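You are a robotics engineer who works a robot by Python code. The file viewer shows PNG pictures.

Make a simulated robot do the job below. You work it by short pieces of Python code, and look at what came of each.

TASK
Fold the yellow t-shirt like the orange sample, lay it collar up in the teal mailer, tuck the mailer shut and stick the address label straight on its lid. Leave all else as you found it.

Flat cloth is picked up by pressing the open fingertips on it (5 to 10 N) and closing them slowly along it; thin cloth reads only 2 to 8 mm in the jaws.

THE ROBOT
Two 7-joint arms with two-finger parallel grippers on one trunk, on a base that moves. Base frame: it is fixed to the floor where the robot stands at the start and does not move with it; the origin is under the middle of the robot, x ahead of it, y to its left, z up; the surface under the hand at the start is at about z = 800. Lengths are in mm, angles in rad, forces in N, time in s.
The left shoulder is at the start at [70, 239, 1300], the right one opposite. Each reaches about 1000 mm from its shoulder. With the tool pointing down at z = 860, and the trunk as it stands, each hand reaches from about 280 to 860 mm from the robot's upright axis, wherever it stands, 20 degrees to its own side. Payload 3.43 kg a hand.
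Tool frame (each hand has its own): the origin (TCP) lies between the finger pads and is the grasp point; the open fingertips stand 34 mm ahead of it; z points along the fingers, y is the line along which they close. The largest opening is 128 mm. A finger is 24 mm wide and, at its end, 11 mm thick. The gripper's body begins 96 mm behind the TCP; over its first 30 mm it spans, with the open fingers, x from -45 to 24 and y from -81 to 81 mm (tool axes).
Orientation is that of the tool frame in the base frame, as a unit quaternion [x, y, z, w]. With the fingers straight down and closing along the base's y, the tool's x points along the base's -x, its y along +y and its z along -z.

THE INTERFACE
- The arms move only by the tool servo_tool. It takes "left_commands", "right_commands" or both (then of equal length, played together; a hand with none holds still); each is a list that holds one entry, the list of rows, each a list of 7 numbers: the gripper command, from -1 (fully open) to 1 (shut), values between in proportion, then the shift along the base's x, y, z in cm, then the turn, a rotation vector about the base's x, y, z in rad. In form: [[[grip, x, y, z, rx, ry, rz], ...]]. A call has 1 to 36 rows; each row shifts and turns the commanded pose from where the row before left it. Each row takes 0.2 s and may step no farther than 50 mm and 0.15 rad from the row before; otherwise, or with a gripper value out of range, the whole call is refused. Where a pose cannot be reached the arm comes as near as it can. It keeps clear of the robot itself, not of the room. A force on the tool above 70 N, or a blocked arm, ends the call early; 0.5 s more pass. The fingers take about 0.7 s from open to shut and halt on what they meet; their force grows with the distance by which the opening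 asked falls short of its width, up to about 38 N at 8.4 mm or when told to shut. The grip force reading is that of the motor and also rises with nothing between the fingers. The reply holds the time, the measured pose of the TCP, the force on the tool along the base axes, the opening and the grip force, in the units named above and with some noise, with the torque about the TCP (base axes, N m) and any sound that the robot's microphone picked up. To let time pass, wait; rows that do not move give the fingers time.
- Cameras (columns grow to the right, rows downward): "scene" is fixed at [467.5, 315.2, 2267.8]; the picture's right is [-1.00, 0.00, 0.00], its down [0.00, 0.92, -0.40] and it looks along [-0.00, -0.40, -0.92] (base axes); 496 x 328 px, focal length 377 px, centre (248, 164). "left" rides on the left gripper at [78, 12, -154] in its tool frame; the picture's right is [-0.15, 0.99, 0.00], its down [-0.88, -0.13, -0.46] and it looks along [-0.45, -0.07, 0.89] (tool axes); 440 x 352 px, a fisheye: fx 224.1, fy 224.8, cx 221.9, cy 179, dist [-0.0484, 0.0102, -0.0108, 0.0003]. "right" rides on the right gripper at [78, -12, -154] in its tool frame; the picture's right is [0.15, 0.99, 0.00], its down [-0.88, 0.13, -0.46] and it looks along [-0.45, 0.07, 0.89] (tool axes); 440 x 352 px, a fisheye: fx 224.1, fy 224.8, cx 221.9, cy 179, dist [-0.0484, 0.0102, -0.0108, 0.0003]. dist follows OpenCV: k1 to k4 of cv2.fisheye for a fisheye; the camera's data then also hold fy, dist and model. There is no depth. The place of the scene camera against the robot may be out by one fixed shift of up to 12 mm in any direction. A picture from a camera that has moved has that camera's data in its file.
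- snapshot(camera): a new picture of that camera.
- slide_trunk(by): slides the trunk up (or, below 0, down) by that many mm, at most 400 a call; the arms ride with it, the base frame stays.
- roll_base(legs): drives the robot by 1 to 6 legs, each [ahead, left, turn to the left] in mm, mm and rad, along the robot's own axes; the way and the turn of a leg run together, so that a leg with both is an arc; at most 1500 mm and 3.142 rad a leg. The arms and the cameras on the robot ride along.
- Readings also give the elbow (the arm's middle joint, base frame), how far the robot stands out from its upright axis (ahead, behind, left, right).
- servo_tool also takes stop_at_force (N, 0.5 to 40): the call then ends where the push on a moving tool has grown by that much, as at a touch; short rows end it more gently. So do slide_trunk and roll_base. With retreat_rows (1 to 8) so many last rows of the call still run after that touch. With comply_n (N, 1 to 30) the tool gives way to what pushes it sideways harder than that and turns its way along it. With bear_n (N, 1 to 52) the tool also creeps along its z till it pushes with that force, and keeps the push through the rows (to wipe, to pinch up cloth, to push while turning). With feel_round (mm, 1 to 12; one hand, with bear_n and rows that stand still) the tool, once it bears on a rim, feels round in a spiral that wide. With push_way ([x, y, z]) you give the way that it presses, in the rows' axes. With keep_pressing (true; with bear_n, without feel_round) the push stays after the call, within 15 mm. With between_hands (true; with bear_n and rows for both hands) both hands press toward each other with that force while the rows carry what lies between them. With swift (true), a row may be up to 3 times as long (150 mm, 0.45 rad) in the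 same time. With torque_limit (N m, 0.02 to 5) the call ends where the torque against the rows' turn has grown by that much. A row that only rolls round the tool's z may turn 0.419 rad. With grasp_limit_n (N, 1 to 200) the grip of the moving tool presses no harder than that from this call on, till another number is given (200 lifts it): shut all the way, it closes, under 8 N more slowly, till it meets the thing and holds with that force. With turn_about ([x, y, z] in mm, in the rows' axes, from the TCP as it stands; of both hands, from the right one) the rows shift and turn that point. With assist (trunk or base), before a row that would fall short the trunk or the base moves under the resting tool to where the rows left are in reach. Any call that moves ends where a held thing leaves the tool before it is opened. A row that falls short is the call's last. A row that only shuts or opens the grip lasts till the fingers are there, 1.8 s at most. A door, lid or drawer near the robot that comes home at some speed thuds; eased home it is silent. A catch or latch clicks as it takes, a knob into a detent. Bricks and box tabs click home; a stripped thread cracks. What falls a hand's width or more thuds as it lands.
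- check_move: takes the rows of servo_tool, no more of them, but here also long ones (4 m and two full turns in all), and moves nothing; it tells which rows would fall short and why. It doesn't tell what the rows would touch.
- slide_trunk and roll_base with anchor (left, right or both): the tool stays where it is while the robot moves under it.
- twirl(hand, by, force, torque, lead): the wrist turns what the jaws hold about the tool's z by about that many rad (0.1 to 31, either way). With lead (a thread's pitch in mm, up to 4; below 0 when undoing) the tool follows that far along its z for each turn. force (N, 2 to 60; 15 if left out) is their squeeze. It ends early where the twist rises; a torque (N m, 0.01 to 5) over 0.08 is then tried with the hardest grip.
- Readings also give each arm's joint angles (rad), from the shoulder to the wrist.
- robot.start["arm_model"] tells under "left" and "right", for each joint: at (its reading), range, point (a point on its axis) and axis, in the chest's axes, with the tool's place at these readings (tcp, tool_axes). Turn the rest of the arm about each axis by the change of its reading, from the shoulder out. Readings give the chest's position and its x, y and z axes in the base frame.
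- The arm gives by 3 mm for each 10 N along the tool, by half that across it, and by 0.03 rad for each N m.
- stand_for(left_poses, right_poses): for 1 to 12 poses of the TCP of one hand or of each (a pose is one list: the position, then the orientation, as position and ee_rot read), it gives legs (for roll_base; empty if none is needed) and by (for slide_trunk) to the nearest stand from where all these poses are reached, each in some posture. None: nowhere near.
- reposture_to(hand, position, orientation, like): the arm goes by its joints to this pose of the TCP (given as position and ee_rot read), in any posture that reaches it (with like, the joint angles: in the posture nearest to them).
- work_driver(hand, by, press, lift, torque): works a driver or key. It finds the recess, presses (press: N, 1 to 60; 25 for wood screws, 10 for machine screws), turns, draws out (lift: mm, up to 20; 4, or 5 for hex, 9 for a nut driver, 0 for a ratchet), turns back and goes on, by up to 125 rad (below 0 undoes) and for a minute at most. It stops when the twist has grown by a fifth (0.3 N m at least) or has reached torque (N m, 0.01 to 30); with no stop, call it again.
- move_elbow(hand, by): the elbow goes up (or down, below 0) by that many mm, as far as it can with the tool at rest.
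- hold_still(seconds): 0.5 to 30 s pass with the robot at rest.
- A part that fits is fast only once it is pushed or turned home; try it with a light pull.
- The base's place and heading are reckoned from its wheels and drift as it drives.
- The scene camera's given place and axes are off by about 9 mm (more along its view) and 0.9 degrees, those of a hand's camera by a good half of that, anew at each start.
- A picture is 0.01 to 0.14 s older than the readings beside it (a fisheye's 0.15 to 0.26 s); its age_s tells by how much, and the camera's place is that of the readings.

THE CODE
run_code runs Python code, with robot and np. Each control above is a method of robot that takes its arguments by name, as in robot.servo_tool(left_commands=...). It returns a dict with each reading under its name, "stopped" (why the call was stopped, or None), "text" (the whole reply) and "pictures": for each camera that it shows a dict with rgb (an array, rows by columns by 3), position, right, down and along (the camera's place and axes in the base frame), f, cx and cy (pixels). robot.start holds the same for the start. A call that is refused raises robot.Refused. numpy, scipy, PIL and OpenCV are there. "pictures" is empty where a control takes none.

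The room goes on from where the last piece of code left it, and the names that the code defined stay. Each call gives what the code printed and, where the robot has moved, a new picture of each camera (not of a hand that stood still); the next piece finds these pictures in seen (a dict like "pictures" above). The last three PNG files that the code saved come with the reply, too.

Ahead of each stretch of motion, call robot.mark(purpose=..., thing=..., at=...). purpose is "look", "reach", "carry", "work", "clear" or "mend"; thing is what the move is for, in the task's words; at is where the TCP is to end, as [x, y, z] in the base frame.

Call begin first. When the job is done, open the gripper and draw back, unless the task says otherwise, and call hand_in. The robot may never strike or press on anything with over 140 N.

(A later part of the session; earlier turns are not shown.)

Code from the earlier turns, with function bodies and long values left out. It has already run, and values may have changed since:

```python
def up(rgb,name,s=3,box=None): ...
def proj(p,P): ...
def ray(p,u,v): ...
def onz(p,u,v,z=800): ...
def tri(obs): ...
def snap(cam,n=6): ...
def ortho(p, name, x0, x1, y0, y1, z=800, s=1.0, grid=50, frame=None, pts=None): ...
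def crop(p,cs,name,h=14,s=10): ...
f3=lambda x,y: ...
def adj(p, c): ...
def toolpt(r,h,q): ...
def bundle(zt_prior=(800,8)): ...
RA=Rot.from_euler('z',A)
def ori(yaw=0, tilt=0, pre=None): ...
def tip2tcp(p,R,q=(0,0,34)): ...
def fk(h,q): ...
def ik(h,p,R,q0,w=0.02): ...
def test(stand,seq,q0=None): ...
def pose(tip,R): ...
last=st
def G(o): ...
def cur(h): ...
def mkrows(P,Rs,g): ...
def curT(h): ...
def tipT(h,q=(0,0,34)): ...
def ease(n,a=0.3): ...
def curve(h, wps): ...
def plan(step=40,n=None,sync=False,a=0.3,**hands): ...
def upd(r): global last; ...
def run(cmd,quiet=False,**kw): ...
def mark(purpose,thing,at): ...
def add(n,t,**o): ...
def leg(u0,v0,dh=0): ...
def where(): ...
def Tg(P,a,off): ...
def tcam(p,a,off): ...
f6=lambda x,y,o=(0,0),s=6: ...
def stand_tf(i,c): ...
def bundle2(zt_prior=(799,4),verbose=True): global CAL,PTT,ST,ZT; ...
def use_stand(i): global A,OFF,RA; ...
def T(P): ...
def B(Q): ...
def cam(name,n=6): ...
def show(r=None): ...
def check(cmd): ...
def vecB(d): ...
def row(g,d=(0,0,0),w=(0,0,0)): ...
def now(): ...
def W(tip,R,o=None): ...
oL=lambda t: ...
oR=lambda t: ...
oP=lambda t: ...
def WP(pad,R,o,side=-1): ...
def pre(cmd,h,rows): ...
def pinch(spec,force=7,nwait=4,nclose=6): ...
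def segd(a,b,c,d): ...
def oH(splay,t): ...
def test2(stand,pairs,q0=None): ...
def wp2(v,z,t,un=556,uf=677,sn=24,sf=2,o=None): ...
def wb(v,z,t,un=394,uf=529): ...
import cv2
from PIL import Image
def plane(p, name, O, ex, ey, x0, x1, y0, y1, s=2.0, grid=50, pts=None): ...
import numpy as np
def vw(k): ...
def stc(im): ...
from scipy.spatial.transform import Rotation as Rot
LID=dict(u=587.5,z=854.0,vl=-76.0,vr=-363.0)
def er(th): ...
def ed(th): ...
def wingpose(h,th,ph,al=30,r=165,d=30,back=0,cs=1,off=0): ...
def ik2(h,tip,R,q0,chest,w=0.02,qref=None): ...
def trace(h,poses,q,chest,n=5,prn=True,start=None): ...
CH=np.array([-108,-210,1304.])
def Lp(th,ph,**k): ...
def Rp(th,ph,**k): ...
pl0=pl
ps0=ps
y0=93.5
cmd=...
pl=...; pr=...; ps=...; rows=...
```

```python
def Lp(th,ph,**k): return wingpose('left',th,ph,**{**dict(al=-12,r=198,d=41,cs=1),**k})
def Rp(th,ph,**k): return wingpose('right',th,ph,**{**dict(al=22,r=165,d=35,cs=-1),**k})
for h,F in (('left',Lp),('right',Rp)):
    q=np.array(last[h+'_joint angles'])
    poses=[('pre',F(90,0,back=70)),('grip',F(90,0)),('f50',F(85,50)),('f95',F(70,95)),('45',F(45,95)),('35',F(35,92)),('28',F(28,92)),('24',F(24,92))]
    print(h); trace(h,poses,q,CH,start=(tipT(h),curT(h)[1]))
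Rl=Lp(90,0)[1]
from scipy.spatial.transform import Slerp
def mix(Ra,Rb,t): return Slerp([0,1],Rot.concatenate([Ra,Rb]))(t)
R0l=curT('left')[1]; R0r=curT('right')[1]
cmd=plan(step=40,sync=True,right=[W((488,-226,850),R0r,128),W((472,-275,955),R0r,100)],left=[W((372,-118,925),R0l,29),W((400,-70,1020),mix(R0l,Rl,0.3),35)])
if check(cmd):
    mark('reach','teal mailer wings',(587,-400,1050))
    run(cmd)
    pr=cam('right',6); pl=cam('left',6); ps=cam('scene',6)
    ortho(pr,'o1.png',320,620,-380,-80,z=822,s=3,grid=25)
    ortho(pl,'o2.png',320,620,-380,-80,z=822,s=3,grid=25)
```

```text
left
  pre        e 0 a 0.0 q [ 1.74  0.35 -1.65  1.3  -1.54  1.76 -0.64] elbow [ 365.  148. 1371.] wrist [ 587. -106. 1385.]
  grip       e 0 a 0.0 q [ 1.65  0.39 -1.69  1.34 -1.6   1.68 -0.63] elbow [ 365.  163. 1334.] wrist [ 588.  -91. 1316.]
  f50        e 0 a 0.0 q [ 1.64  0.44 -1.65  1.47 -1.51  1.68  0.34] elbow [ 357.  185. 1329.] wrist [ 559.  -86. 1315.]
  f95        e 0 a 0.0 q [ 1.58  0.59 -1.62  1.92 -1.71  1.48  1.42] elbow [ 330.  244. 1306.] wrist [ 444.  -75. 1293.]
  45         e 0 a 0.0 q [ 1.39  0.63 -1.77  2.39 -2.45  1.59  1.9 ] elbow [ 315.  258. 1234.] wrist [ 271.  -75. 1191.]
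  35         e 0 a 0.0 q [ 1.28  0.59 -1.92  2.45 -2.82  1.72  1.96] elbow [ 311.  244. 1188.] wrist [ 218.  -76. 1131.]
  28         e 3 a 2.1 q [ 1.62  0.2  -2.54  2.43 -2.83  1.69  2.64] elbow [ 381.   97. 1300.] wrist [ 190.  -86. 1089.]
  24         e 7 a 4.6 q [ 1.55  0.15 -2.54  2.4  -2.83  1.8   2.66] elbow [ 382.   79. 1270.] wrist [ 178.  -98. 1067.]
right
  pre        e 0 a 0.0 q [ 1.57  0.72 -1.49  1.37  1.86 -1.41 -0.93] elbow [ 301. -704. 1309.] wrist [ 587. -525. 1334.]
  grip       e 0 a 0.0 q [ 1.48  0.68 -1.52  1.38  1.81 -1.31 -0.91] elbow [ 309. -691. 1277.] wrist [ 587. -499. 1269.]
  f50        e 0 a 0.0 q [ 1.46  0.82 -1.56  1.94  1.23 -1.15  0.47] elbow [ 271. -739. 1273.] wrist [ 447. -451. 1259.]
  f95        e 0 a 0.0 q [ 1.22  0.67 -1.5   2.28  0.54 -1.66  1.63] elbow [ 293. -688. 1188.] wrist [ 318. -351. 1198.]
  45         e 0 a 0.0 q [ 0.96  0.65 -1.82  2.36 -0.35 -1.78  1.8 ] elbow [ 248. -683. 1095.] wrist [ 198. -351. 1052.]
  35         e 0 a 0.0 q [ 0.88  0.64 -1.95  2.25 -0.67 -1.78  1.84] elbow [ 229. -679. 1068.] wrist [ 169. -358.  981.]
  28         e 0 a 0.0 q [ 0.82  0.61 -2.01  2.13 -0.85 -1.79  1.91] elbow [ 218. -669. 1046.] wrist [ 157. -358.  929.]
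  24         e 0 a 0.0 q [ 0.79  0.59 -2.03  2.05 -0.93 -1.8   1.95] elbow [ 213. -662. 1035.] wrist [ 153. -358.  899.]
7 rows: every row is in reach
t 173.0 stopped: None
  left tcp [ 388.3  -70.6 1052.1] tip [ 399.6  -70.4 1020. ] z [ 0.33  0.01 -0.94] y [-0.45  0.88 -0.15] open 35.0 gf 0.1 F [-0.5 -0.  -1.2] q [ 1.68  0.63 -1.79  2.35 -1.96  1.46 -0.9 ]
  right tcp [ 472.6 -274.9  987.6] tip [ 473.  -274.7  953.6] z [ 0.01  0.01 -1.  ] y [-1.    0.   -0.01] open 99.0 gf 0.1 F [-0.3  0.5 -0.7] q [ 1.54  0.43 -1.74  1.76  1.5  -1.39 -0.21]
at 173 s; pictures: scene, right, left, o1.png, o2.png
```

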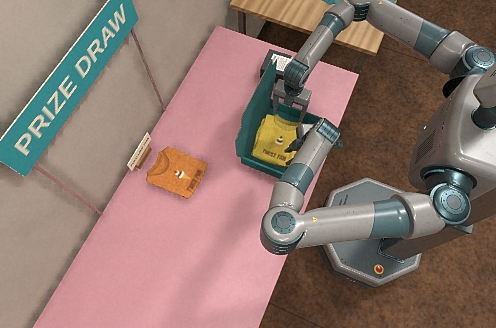

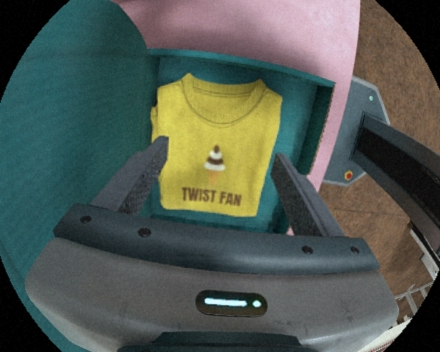

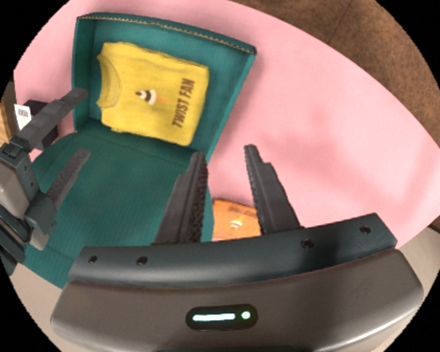

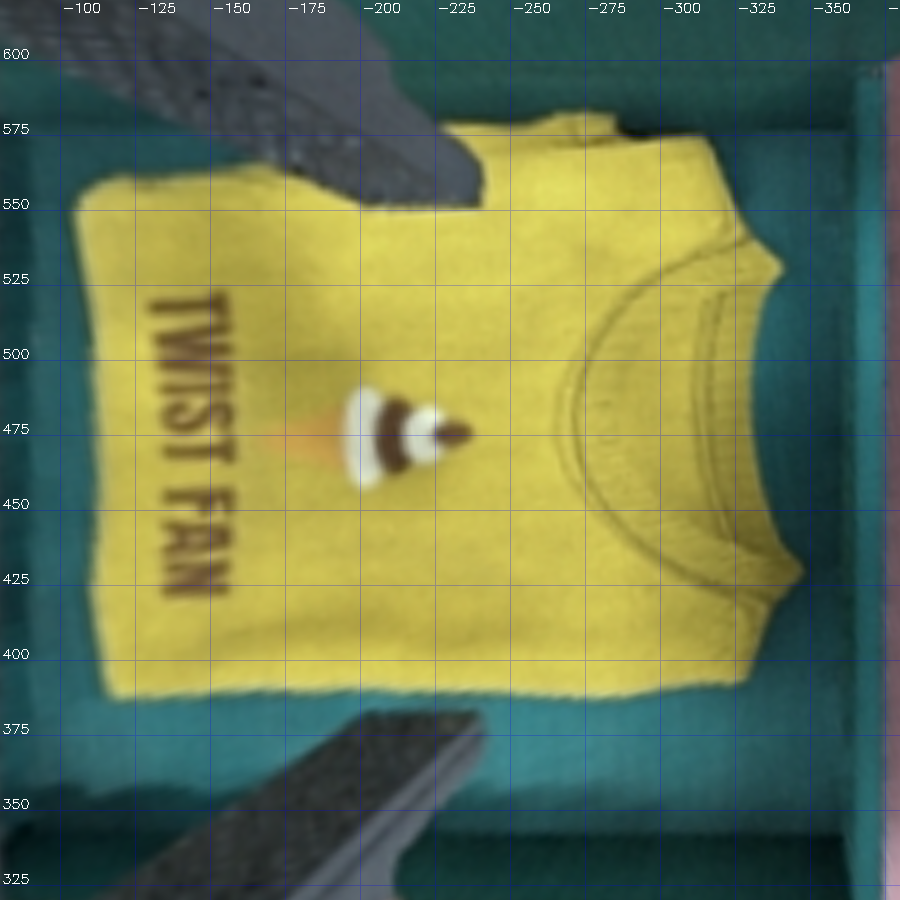

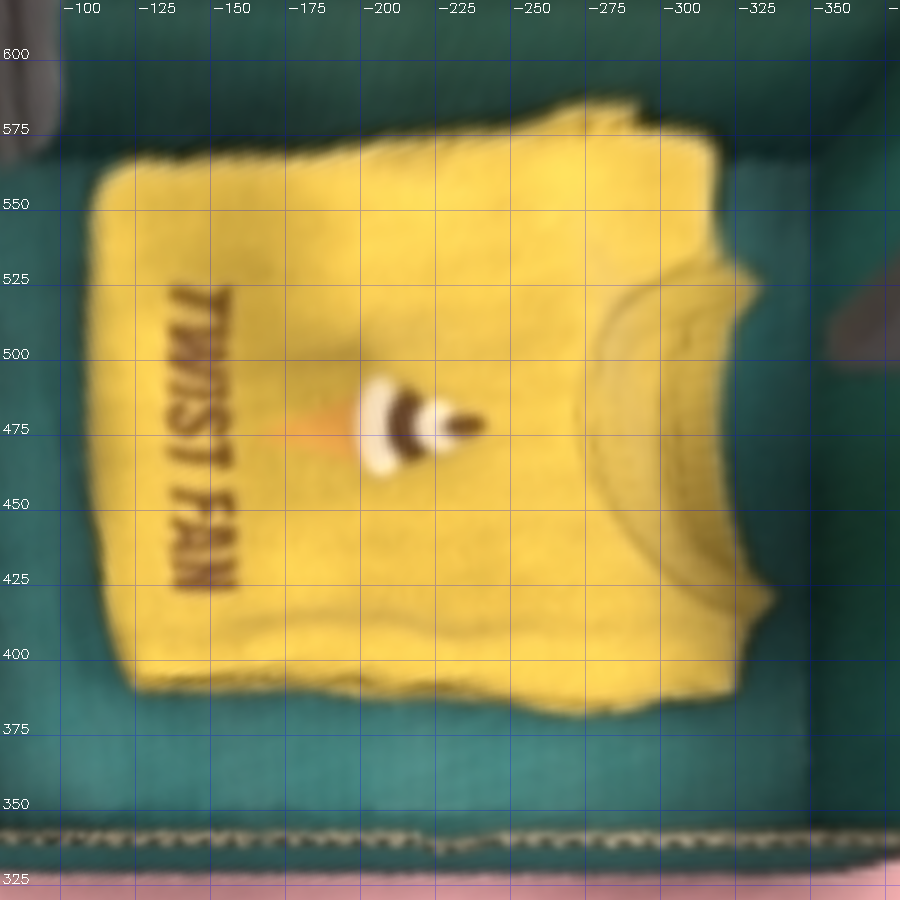

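```python
V6={'l':pl,'r':pr,'s':ps}
BOX=dict(u0=333,u1=589,vl=-66,vr=-373,zt=854,t=8)
def boxlines(th=90,phl=0,phr=0,phf=0,B_=BOX,L_=LID):
    u0,u1,vl,vr,zt,t=[B_[k] for k in ('u0','u1','vl','vr','zt','t')]
    Ls=[[(u1,vl,zt),(u0,vl,zt),(u0,vr,zt),(u1,vr,zt)],[(u1,vl-t,zt),(u0,vl-t,zt)],[(u1,vr+t,zt),(u0,vr+t,zt)],[(u0,vl,zt),(u0,vl,801),(u0,vr,801),(u0,vr,zt)]]
    H=lambda v: np.array([L_['u'],v,L_['z']])
    Ls.append([H(L_['vl']),H(L_['vl'])+250*er(th),H(L_['vr'])+250*er(th),H(L_['vr']),H(L_['vl'])])
    for s,v,ph in ((1,L_['vl'],phl),(-1,L_['vr'],phr)):
        w=np.cos(np.radians(ph))*s*np.array([0,1.,0])+np.sin(np.radians(ph))*ed(th)
        Ls.append([H(v)+r*er(th)+d*w for r,d in ((5,0),(20,18),(50,31),(80,41),(110,48),(227,48),(245,0))])
    f=np.cos(np.radians(phf))*er(th)+np.sin(np.radians(phf))*ed(th)
    Ls.append([H(v)+250*er(th)+d*f for v,d in ((L_['vl']-6,0),(L_['vl']-6,33),(L_['vl']-12,47),(L_['vl']-26,53),(L_['vr']+26,53),(L_['vr']+12,47),(L_['vr']+6,33),(L_['vr']+6,0))])
    return Ls
def wire(p,name,Ls,s=3,box=None,gam=0.7):
    im=np.asarray(p['rgb']).astype(float); im=np.clip((im/255)**gam*270,0,255).astype(np.uint8)
    x0,y0,x1,y1=box if box else (0,0,im.shape[1],im.shape[0])
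    im=cv2.resize(im[y0:y1,x0:x1],None,fx=s,fy=s,interpolation=cv2.INTER_CUBIC)
    for L in Ls:
        L=np.array(L,float)
        for a,b in zip(L[:-1],L[1:]):
            n=max(2,int(np.linalg.norm(b-a)/7))
            uv=proj(p,a+(b-a)*np.linspace(0,1,n)[:,None])
            for x,y in uv:
                if np.isfinite(x) and abs(x)<2000 and abs(y)<2000: cv2.circle(im,(int(round((x-x0+0.5)*s-0.5)),int(round((y-y0+0.5)*s-0.5))),1,(255,0,0),-1)
    if name: Image.fromarray(im).save(name)
    return im
wire(pl,'l.png',boxlines(),s=4,box=(0,0,300,260))
wire(pr,'r.png',boxlines(),s=4,box=(60,0,360,260))
wire(ps,'s.png',boxlines(),s=8,box=(225,50,335,190))
```

```text
at 173 s; pictures: l.png, r.png, s.png
```

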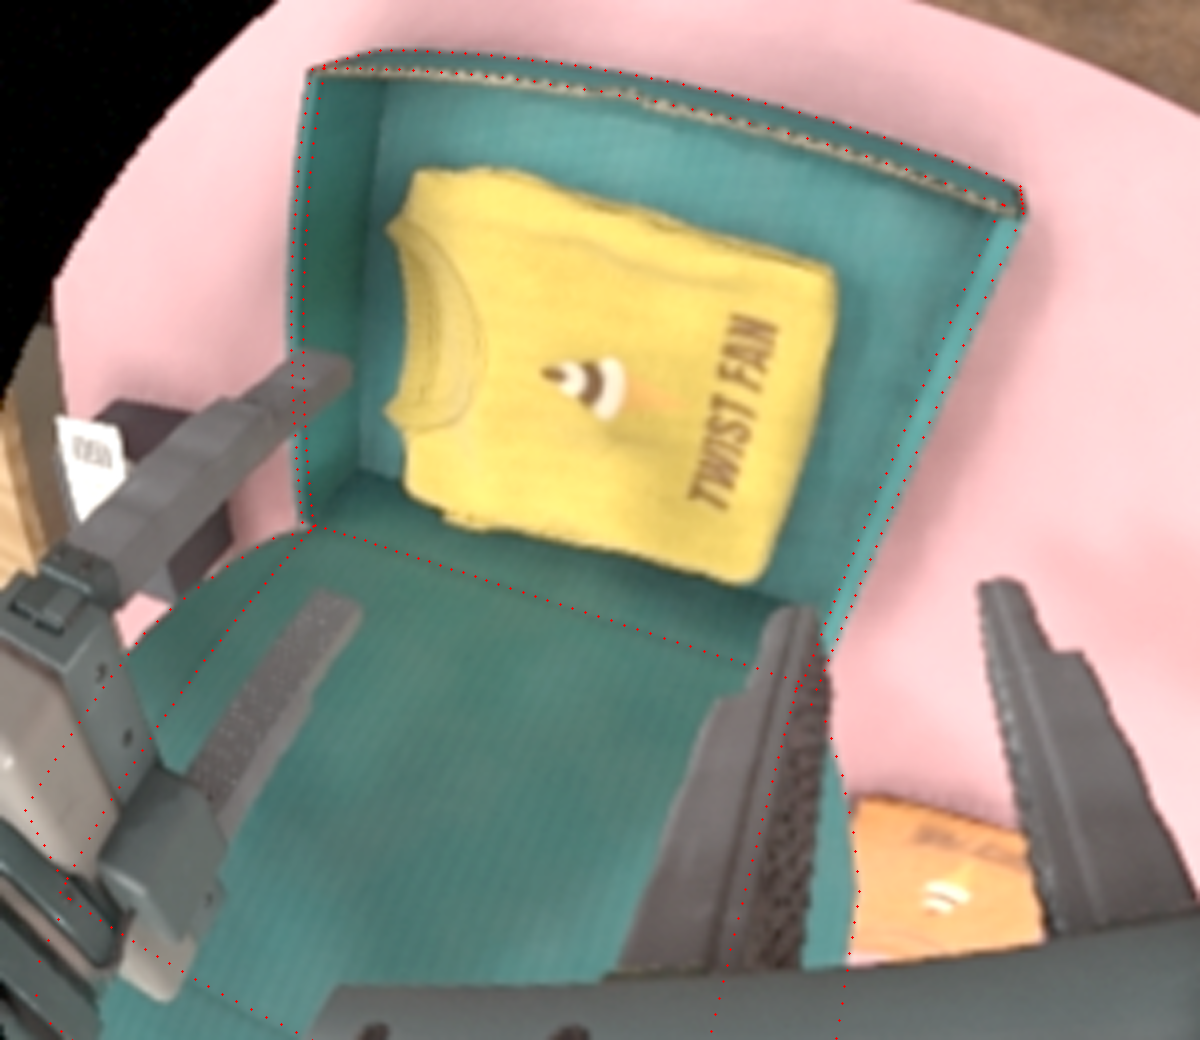

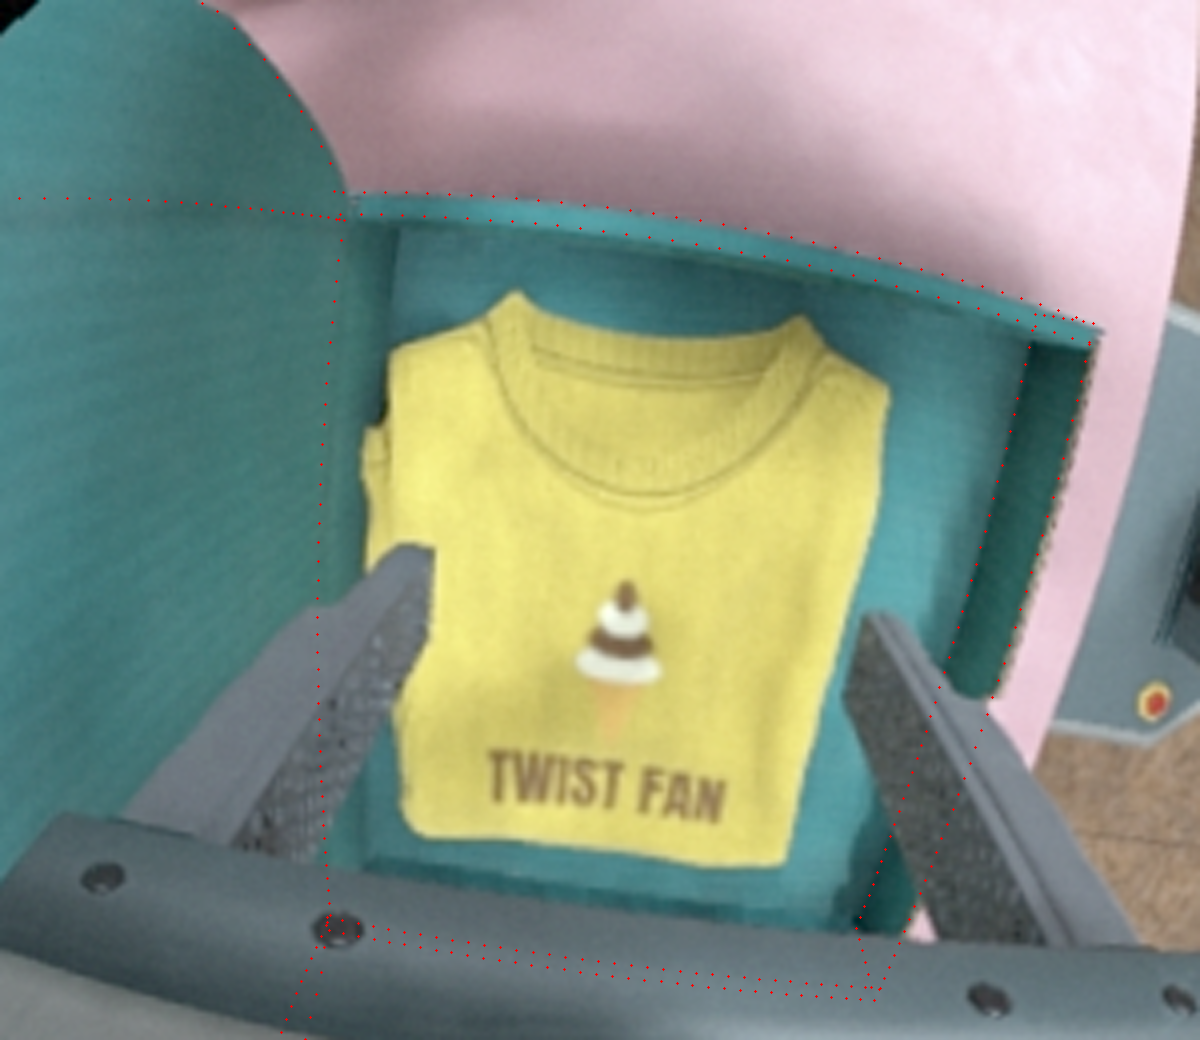

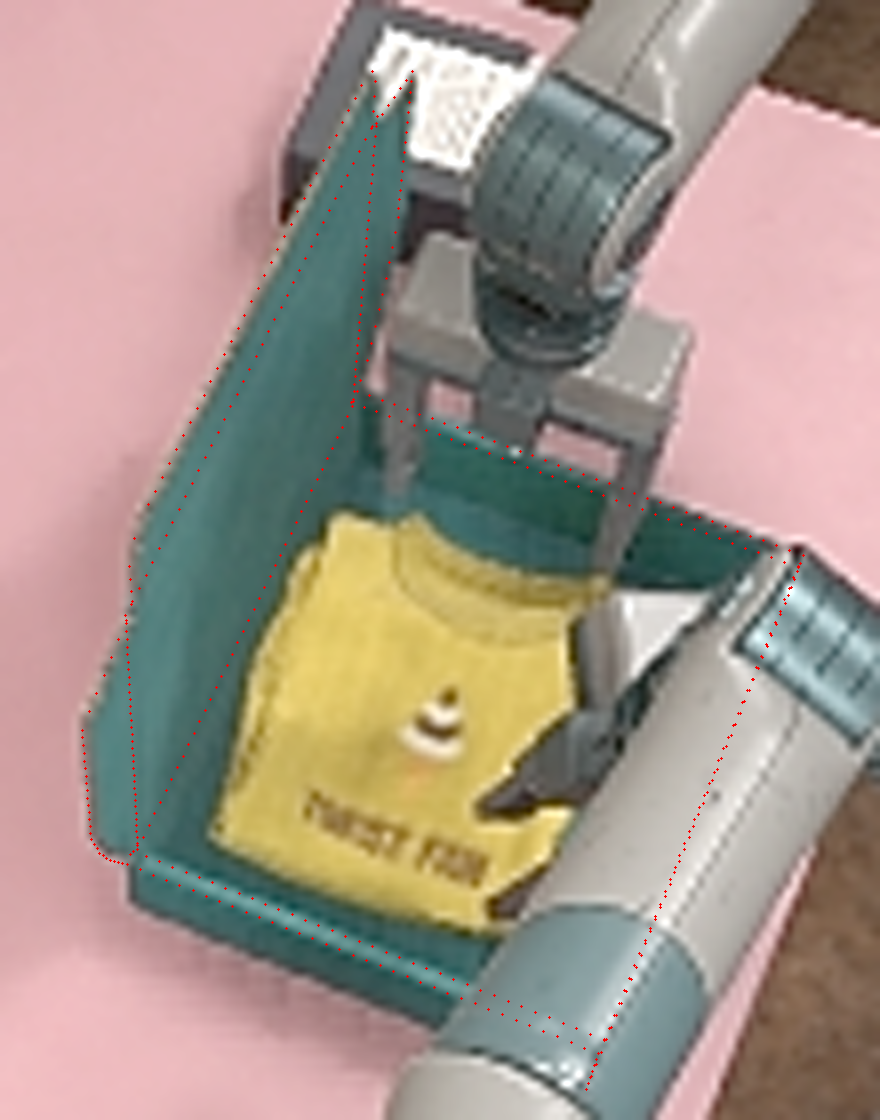

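```python
tl,Rl=Lp(90,0); tr_,Rr=Rp(90,0)
R0l=curT('left')[1]; R0r=curT('right')[1]
cmd=plan(step=40,sync=True,
  left=[W((450,-50,1075),mix(R0l,Rl,0.45),40),W((525,-40,1120),mix(R0l,Rl,0.85),40),W(tl+(0,0,66),Rl,40)],
  right=[W((485,-375,1015),mix(R0r,Rr,0.35),70),W((525,-452,1068),mix(R0r,Rr,0.8),45),W((587.5,-445,1075),Rr,40)])
print(tl,tr_)
if check(cmd):
    mark('reach','teal mailer wings',(587,-410,1050))
    run(cmd)
    pr=cam('right',6); pl=cam('left',6); ps=cam('scene',6)
    wire(pl,'l.png',boxlines(),s=3); wire(pr,'r.png',boxlines(),s=3)
```

```text
[ 587.5  -35.  1052. ] [ 587.5 -398.  1019. ]
13 rows: every row is in reach
t 176.8 stopped: None
  left tcp [ 587.9  -43.3 1150.8] tip [ 587.8  -36.2 1117.6] z [-0.    0.21 -0.98] y [-1. -0.  0.] open 40.9 gf 0.1 F [-1.5  0.4 -0.4] q [ 1.78  0.37 -1.71  1.33 -1.5   1.72 -0.65]
  right tcp [ 587.2 -458.7 1105.7] tip [ 587.1 -446.2 1074.1] z [-0.01  0.37 -0.93] y [-1.   -0.    0.01] open 41.0 gf 0.1 F [-2.9  1.2  0.3] q [ 1.58  0.76 -1.52  1.4   1.87 -1.4  -0.95]
at 177 s; pictures: scene, right, left, l.png, r.png
```

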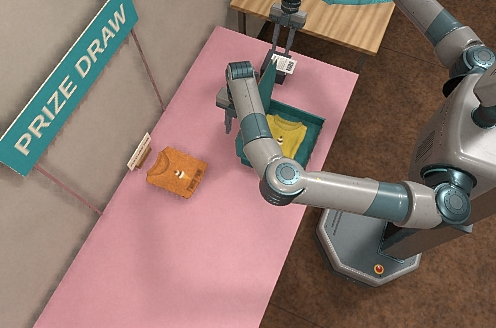

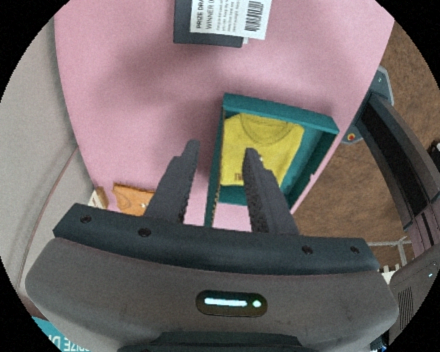

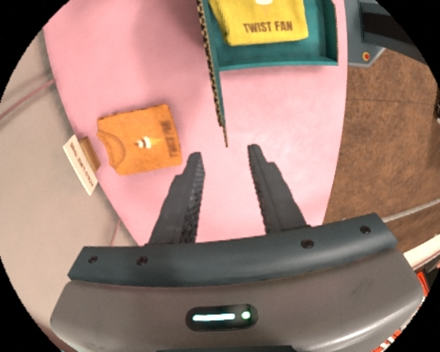

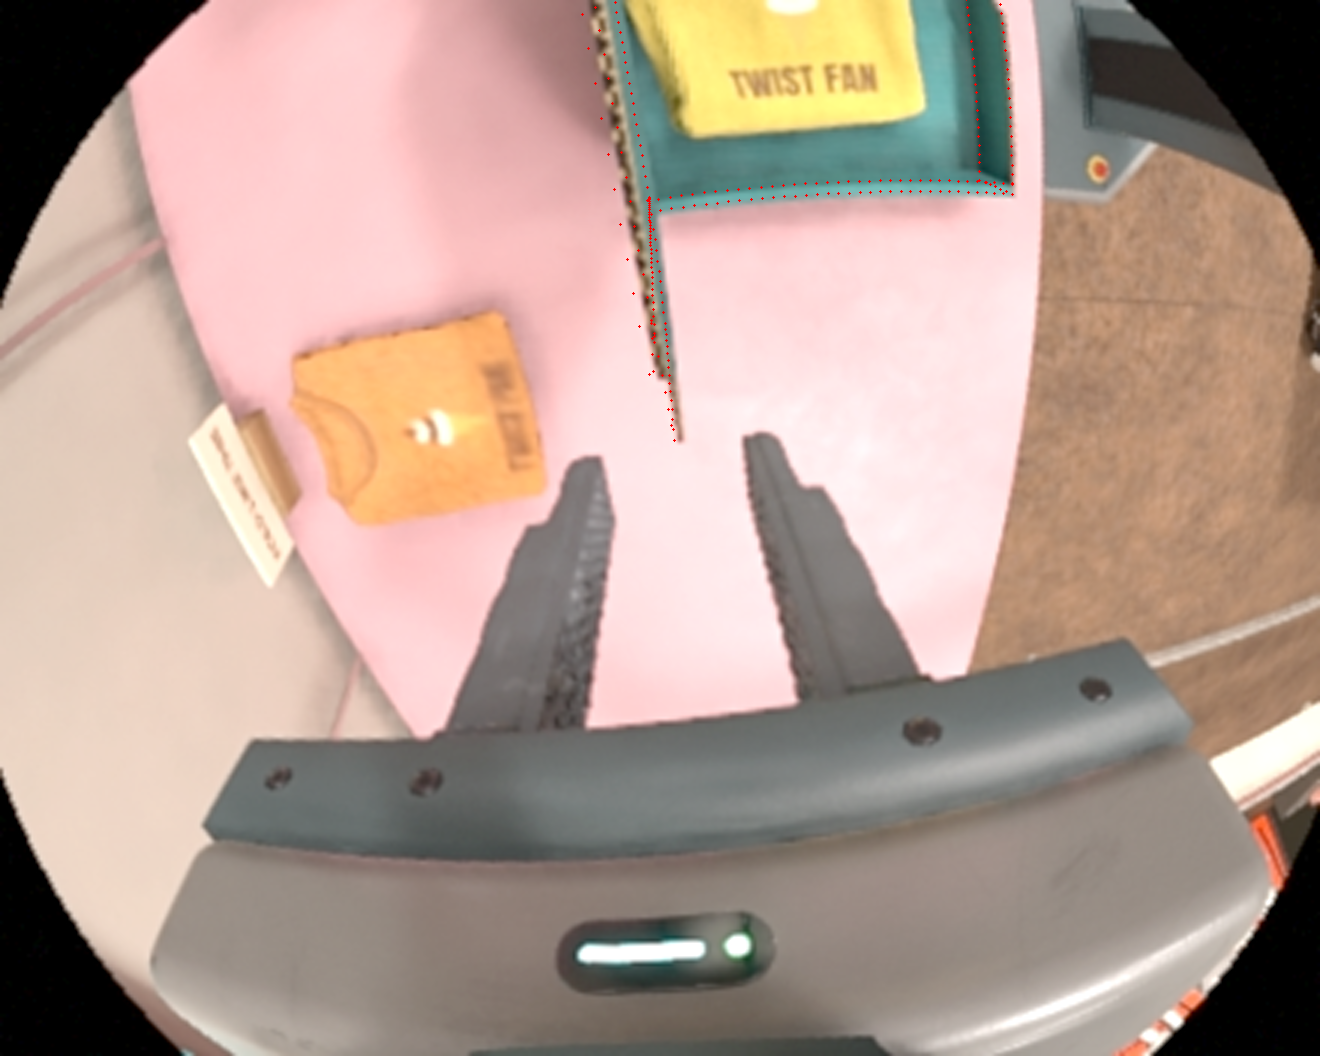

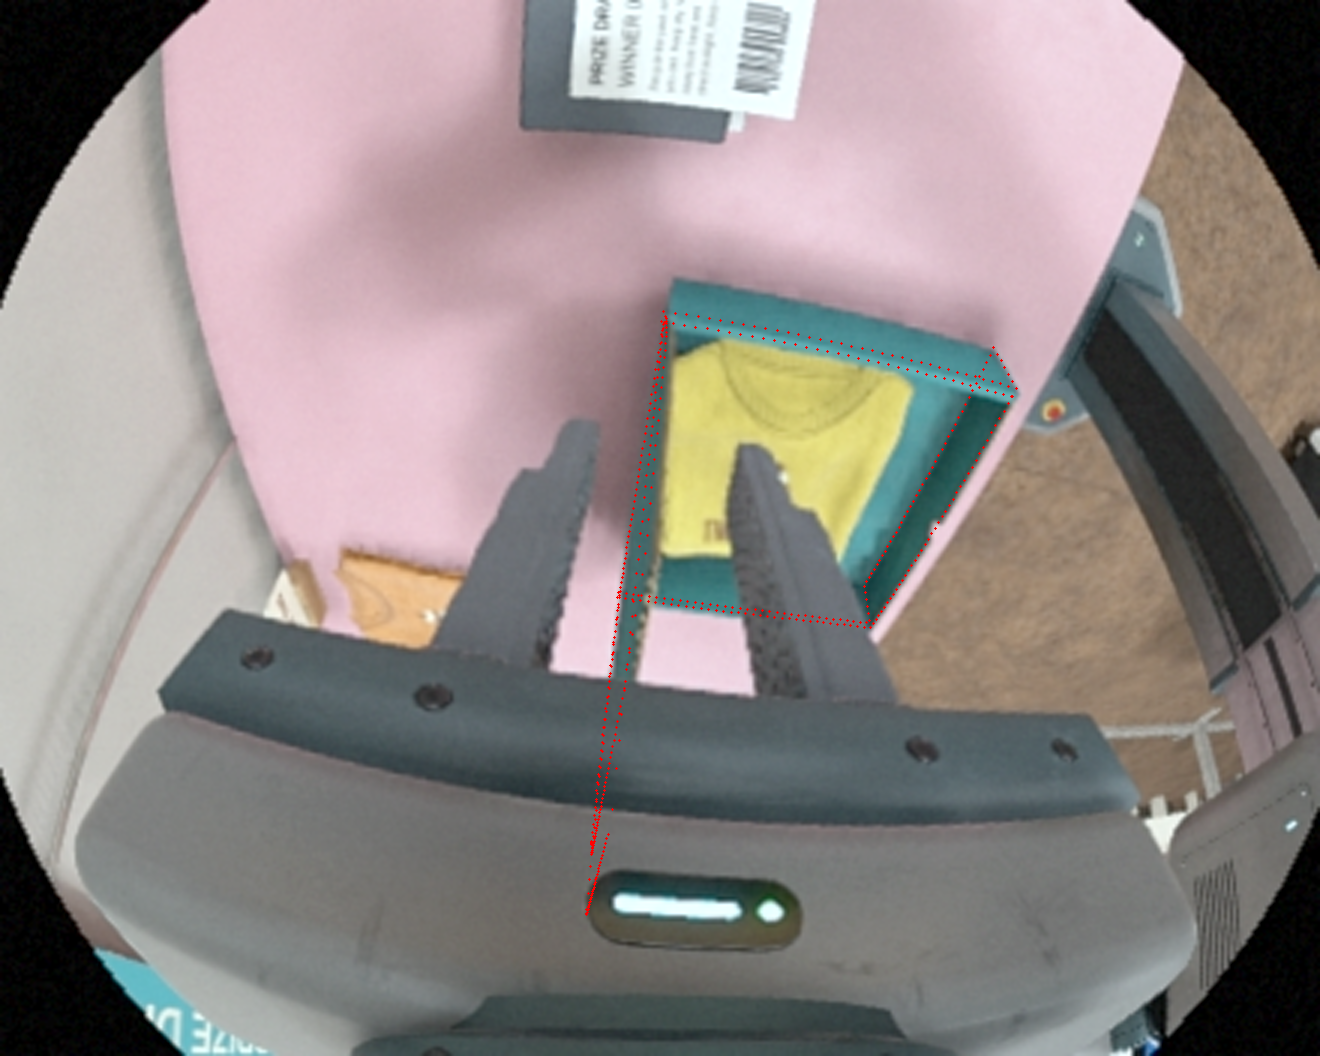

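```python
LID['u']=585.4
tl,Rl=Lp(90,0); tr_,Rr=Rp(90,0)
cmd=plan(step=25,sync=True,left=[W(tl+(0,0,30),Rl,36),W(tl,Rl,26)],right=[W(tr_+(0,-22,26),Rr,36),W(tr_,Rr,26)])
for h in ('left','right'): cmd[h+'_commands'][0].append(row(1))
if check(cmd):
    mark('reach','teal mailer wings',tip2tcp(tr_,Rr))
    run(cmd,grasp_limit_n=30)
    print({h:last[h+'_wrist_torque'] for h in ('left','right')})
    pr=cam('right',6); pl=cam('left',6); ps=cam('scene',6)
    wire(pl,'l.png',boxlines(),s=3); wire(pr,'r.png',boxlines(),s=3)
    def foldpath(seq,hands=('left','right')):
        F={'left':Lp,'right':Rp}
        return {h:[W(*F[h](th,ph),0) for th,ph in seq] for h in hands}
    seq=[(90-18*t**1.5,97*t) for t in np.linspace(0,1,13)[1:]]+[(th,95) for th in np.arange(67,24,-5.)]
    c2=plan(step=45,sync=True,a=0.0,**foldpath(seq))
    print(len(c2['left_commands'][0])); 
    print(robot.check_move(**c2)['text'])
```

```text
5 rows: every row is in reach
t 178.9 stopped: None
  left tcp [ 586.   -41.4 1085.2] tip [ 586.   -34.3 1051.9] z [-0.    0.21 -0.98] y [-1. -0.  0.] open 2.3 gf 37.7 F [-0.5 -0.2 -0.1] q [ 1.69  0.39 -1.74  1.36 -1.56  1.64 -0.62]
  right tcp [ 585.3 -409.7 1050.6] tip [ 585.3 -396.9 1019.1] z [ 0.    0.38 -0.93] y [-1. -0. -0.] open 2.3 gf 37.9 F [-1.8  0.8  2.1] q [ 1.52  0.7  -1.56  1.43  1.82 -1.28 -0.88]
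{'left': [-0.04, -0.23, -0.05], 'right': [-0.36, -0.13, -0.11]}
code10:9: RuntimeWarning: divide by zero encountered in divide
  t=np.linspace(0,1,401); v=np.minimum(1,np.minimum(t,1-t)/a+0.12); s=np.concatenate([[0],np.cumsum((v[1:]+v[:-1])/2)]); s/=s[-1]
code10:9: RuntimeWarning: invalid value encountered in divide
  t=np.linspace(0,1,401); v=np.minimum(1,np.minimum(t,1-t)/a+0.12); s=np.concatenate([[0],np.cumsum((v[1:]+v[:-1])/2)]); s/=s[-1]
Traceback (most recent call last):
  File "code83", line 15, in <module>
    c2=plan(step=45,sync=True,a=0.0,**foldpath(seq))
  File "code10", line 28, in plan
    Pp=PchipInterpolator(k,P)(ss); Rr=Slerp(k,Rot.concatenate(Rs))(ss); gg=np.interp(ss,k,g)
                                      ~~~~~~~~~~~~~~~~~~~~~~~~~~~~^^^^
ValueError: Interpolation times must be within the range [0.0, 1.0], both inclusive.
at 179 s; pictures: scene, right, left, l.png, r.png
```

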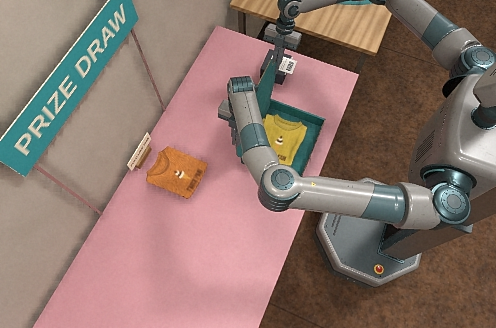

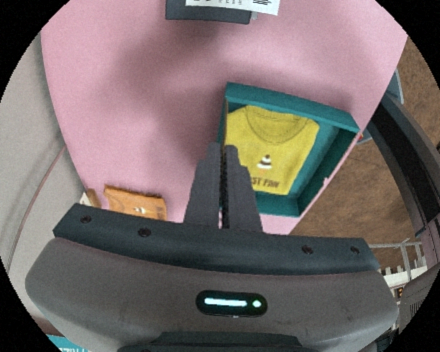

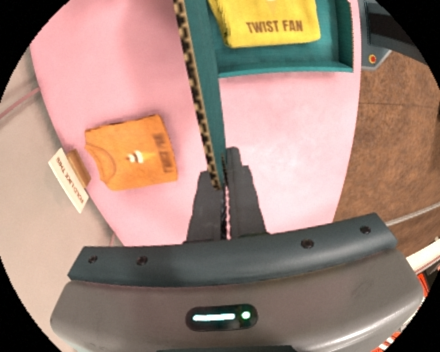

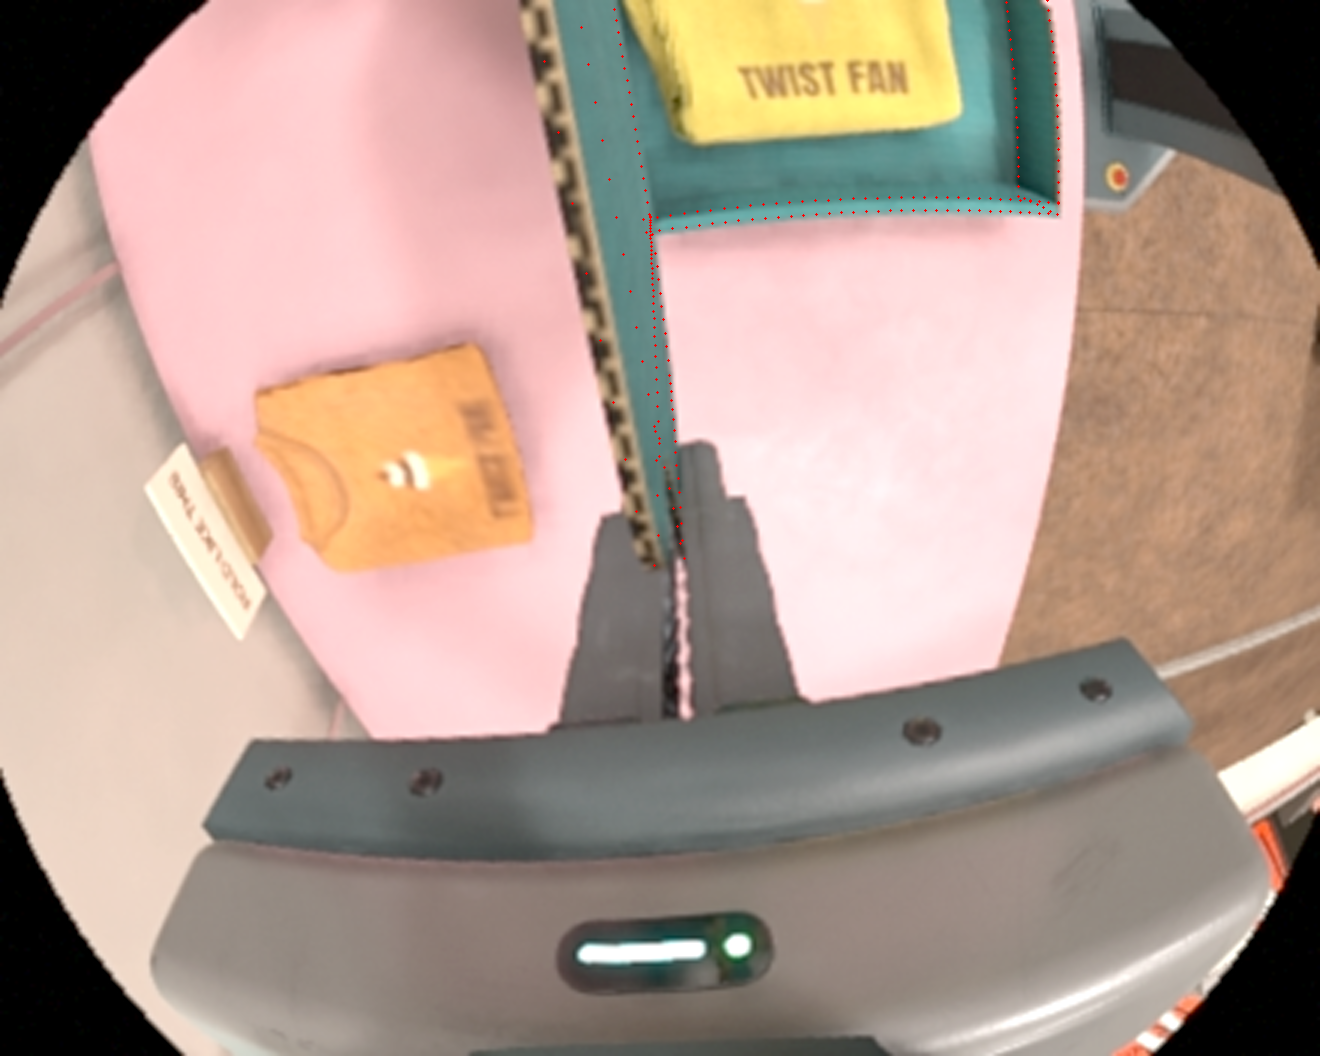

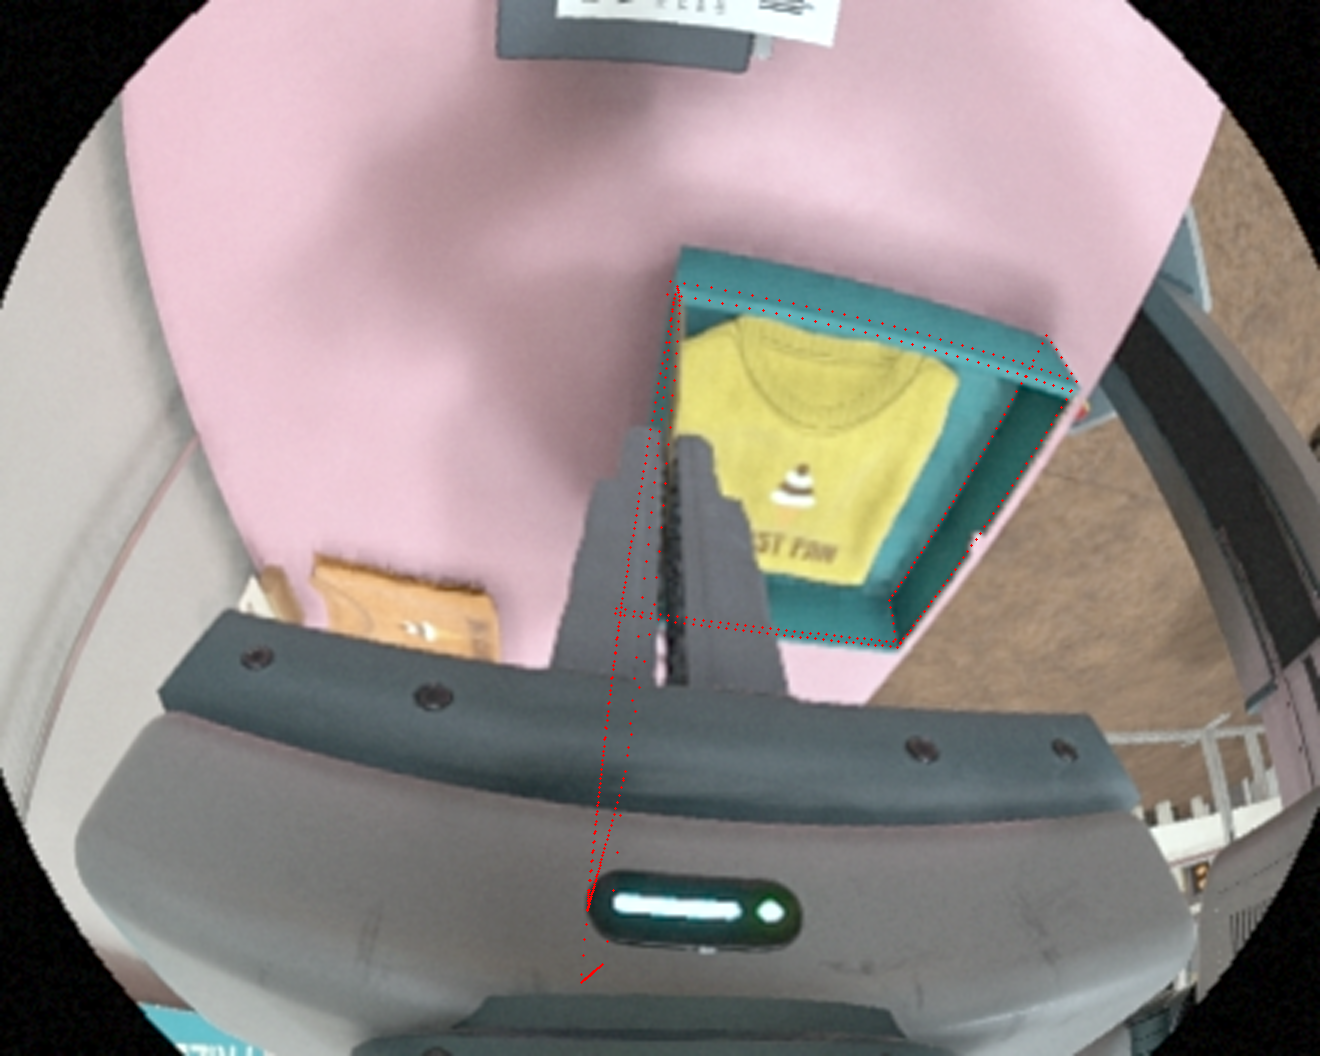

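```python
def rowsto(h,poses):
    p,R=curT(h); out=[]
    for tip,R2,g in poses:
        p2=tip2tcp(tip,R2)
        out.append(row(g,p2-p,(R2*R.inv()).as_rotvec())); p,R=p2,R2
    return out
def foldcmd(seq,hands=('left','right')):
    F={'left':Lp,'right':Rp}
    return {h+'_commands':[rowsto(h,[F[h](th,ph)+(1,) for th,ph in seq])] for h in hands}
sm=lambda t: t*t*(3-2*t)
ts=np.linspace(0,1,17)[1:]
seq1=[(90-15*t**2,97*(0.5*t+0.5*sm(t))) for t in ts]
seq2=[(th,95) for th in np.arange(70,24,-5.)]
c2=foldcmd(seq1+seq2)
a_=np.array(c2['right_commands'][0]); print(len(a_),np.linalg.norm(a_[:,4:],axis=1).max(),np.linalg.norm(a_[:,1:4],axis=1).max())
print(robot.check_move(**c2)['text'])
```

```text
26 0.13298948441487593 1.7883679731515298
left hand would fall short: row 26 (row 26: joint 3, 5 at its end (1 is at the shoulder); short by 21.0 mm and 0.087 rad; another posture of the arm reaches the last pose; with assist the robot looks for a place from which the rows are in reach)
at 179 s; pictures: scene
```

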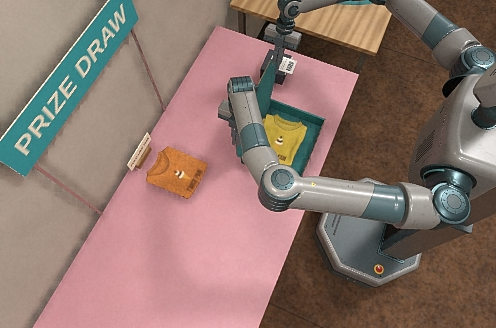

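```python
def tq(h): return np.round(RA.inv().apply(last[h+'_wrist_torque']),2)
print('before',tq('left'),tq('right'))
mark('work','teal mailer wings',tip2tcp(*Rp(75,97)))
run(foldcmd(seq1[:8])); print(seq1[7],tq('left'),tq('right'))
Fm=max(np.linalg.norm(last[h+'_force']) for h in ('left','right'))
if Fm<14 and last['stopped'] is None:
    run(foldcmd(seq1[8:])); print(seq1[-1],tq('left'),tq('right'))
    st_=seq1[-1]
else: st_=seq1[7]
pr=cam('right',6); pl=cam('left',6); ps=cam('scene',6)
Ls=boxlines(st_[0],st_[1],st_[1])
wire(pl,'l.png',Ls,s=3); wire(pr,'r.png',Ls,s=3); wire(ps,'s.png',Ls,s=8,box=(225,50,355,190))
```

```text
before [ 0.06 -0.23 -0.05] [-0.27 -0.27 -0.11]
t 181.1 stopped: None
  left tcp [ 544.6  -53.5 1083.1] tip [ 541.5  -48.7 1049.6] z [-0.09  0.14 -0.99] y [-0.67 -0.74 -0.05] open 2.3 gf 38.1 F [-0.1 -1.  -0.5] q [ 1.68  0.43 -1.71  1.46 -1.46  1.65  0.28]
  right tcp [ 537.1 -394.7 1048.2] tip [ 548.5 -386.1 1017.4] z [ 0.34  0.25 -0.91] y [-0.67  0.74 -0.04] open 2.3 gf 38.2 F [0.2 3.1 0.2] q [ 1.54  0.83 -1.64  1.93  1.3  -1.1   0.44]
(np.float64(86.25), np.float64(48.5)) [ 0.1  -0.04 -0.24] [-0.03 -0.05  0.27]
t 183.4 stopped: None
  left tcp [ 493.   -80.9 1068.5] tip [ 494.7  -81.7 1034.6] z [ 0.05 -0.02 -1.  ] y [ 0.12 -0.99  0.03] open 2.3 gf 37.7 F [ 0.8 -4.1 -0.4] q [ 1.66  0.55 -1.7   1.8  -1.56  1.43  1.35]
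  right tcp [ 488.8 -355.6 1032.5] tip [ 509.2 -357.2 1005.4] z [ 0.6  -0.05 -0.8 ] y [0.12 0.99 0.03] open 2.3 gf 37.5 F [ 2.6  5.5 -0.6] q [ 1.41  0.65 -1.63  2.22  0.72 -1.59  1.73]
(np.float64(75.0), np.float64(97.0)) [ 0.08  0.44 -0.32] [-0.21 -0.06  0.15]
at 183 s; pictures: scene, right, left, l.png, r.png, s.png
```

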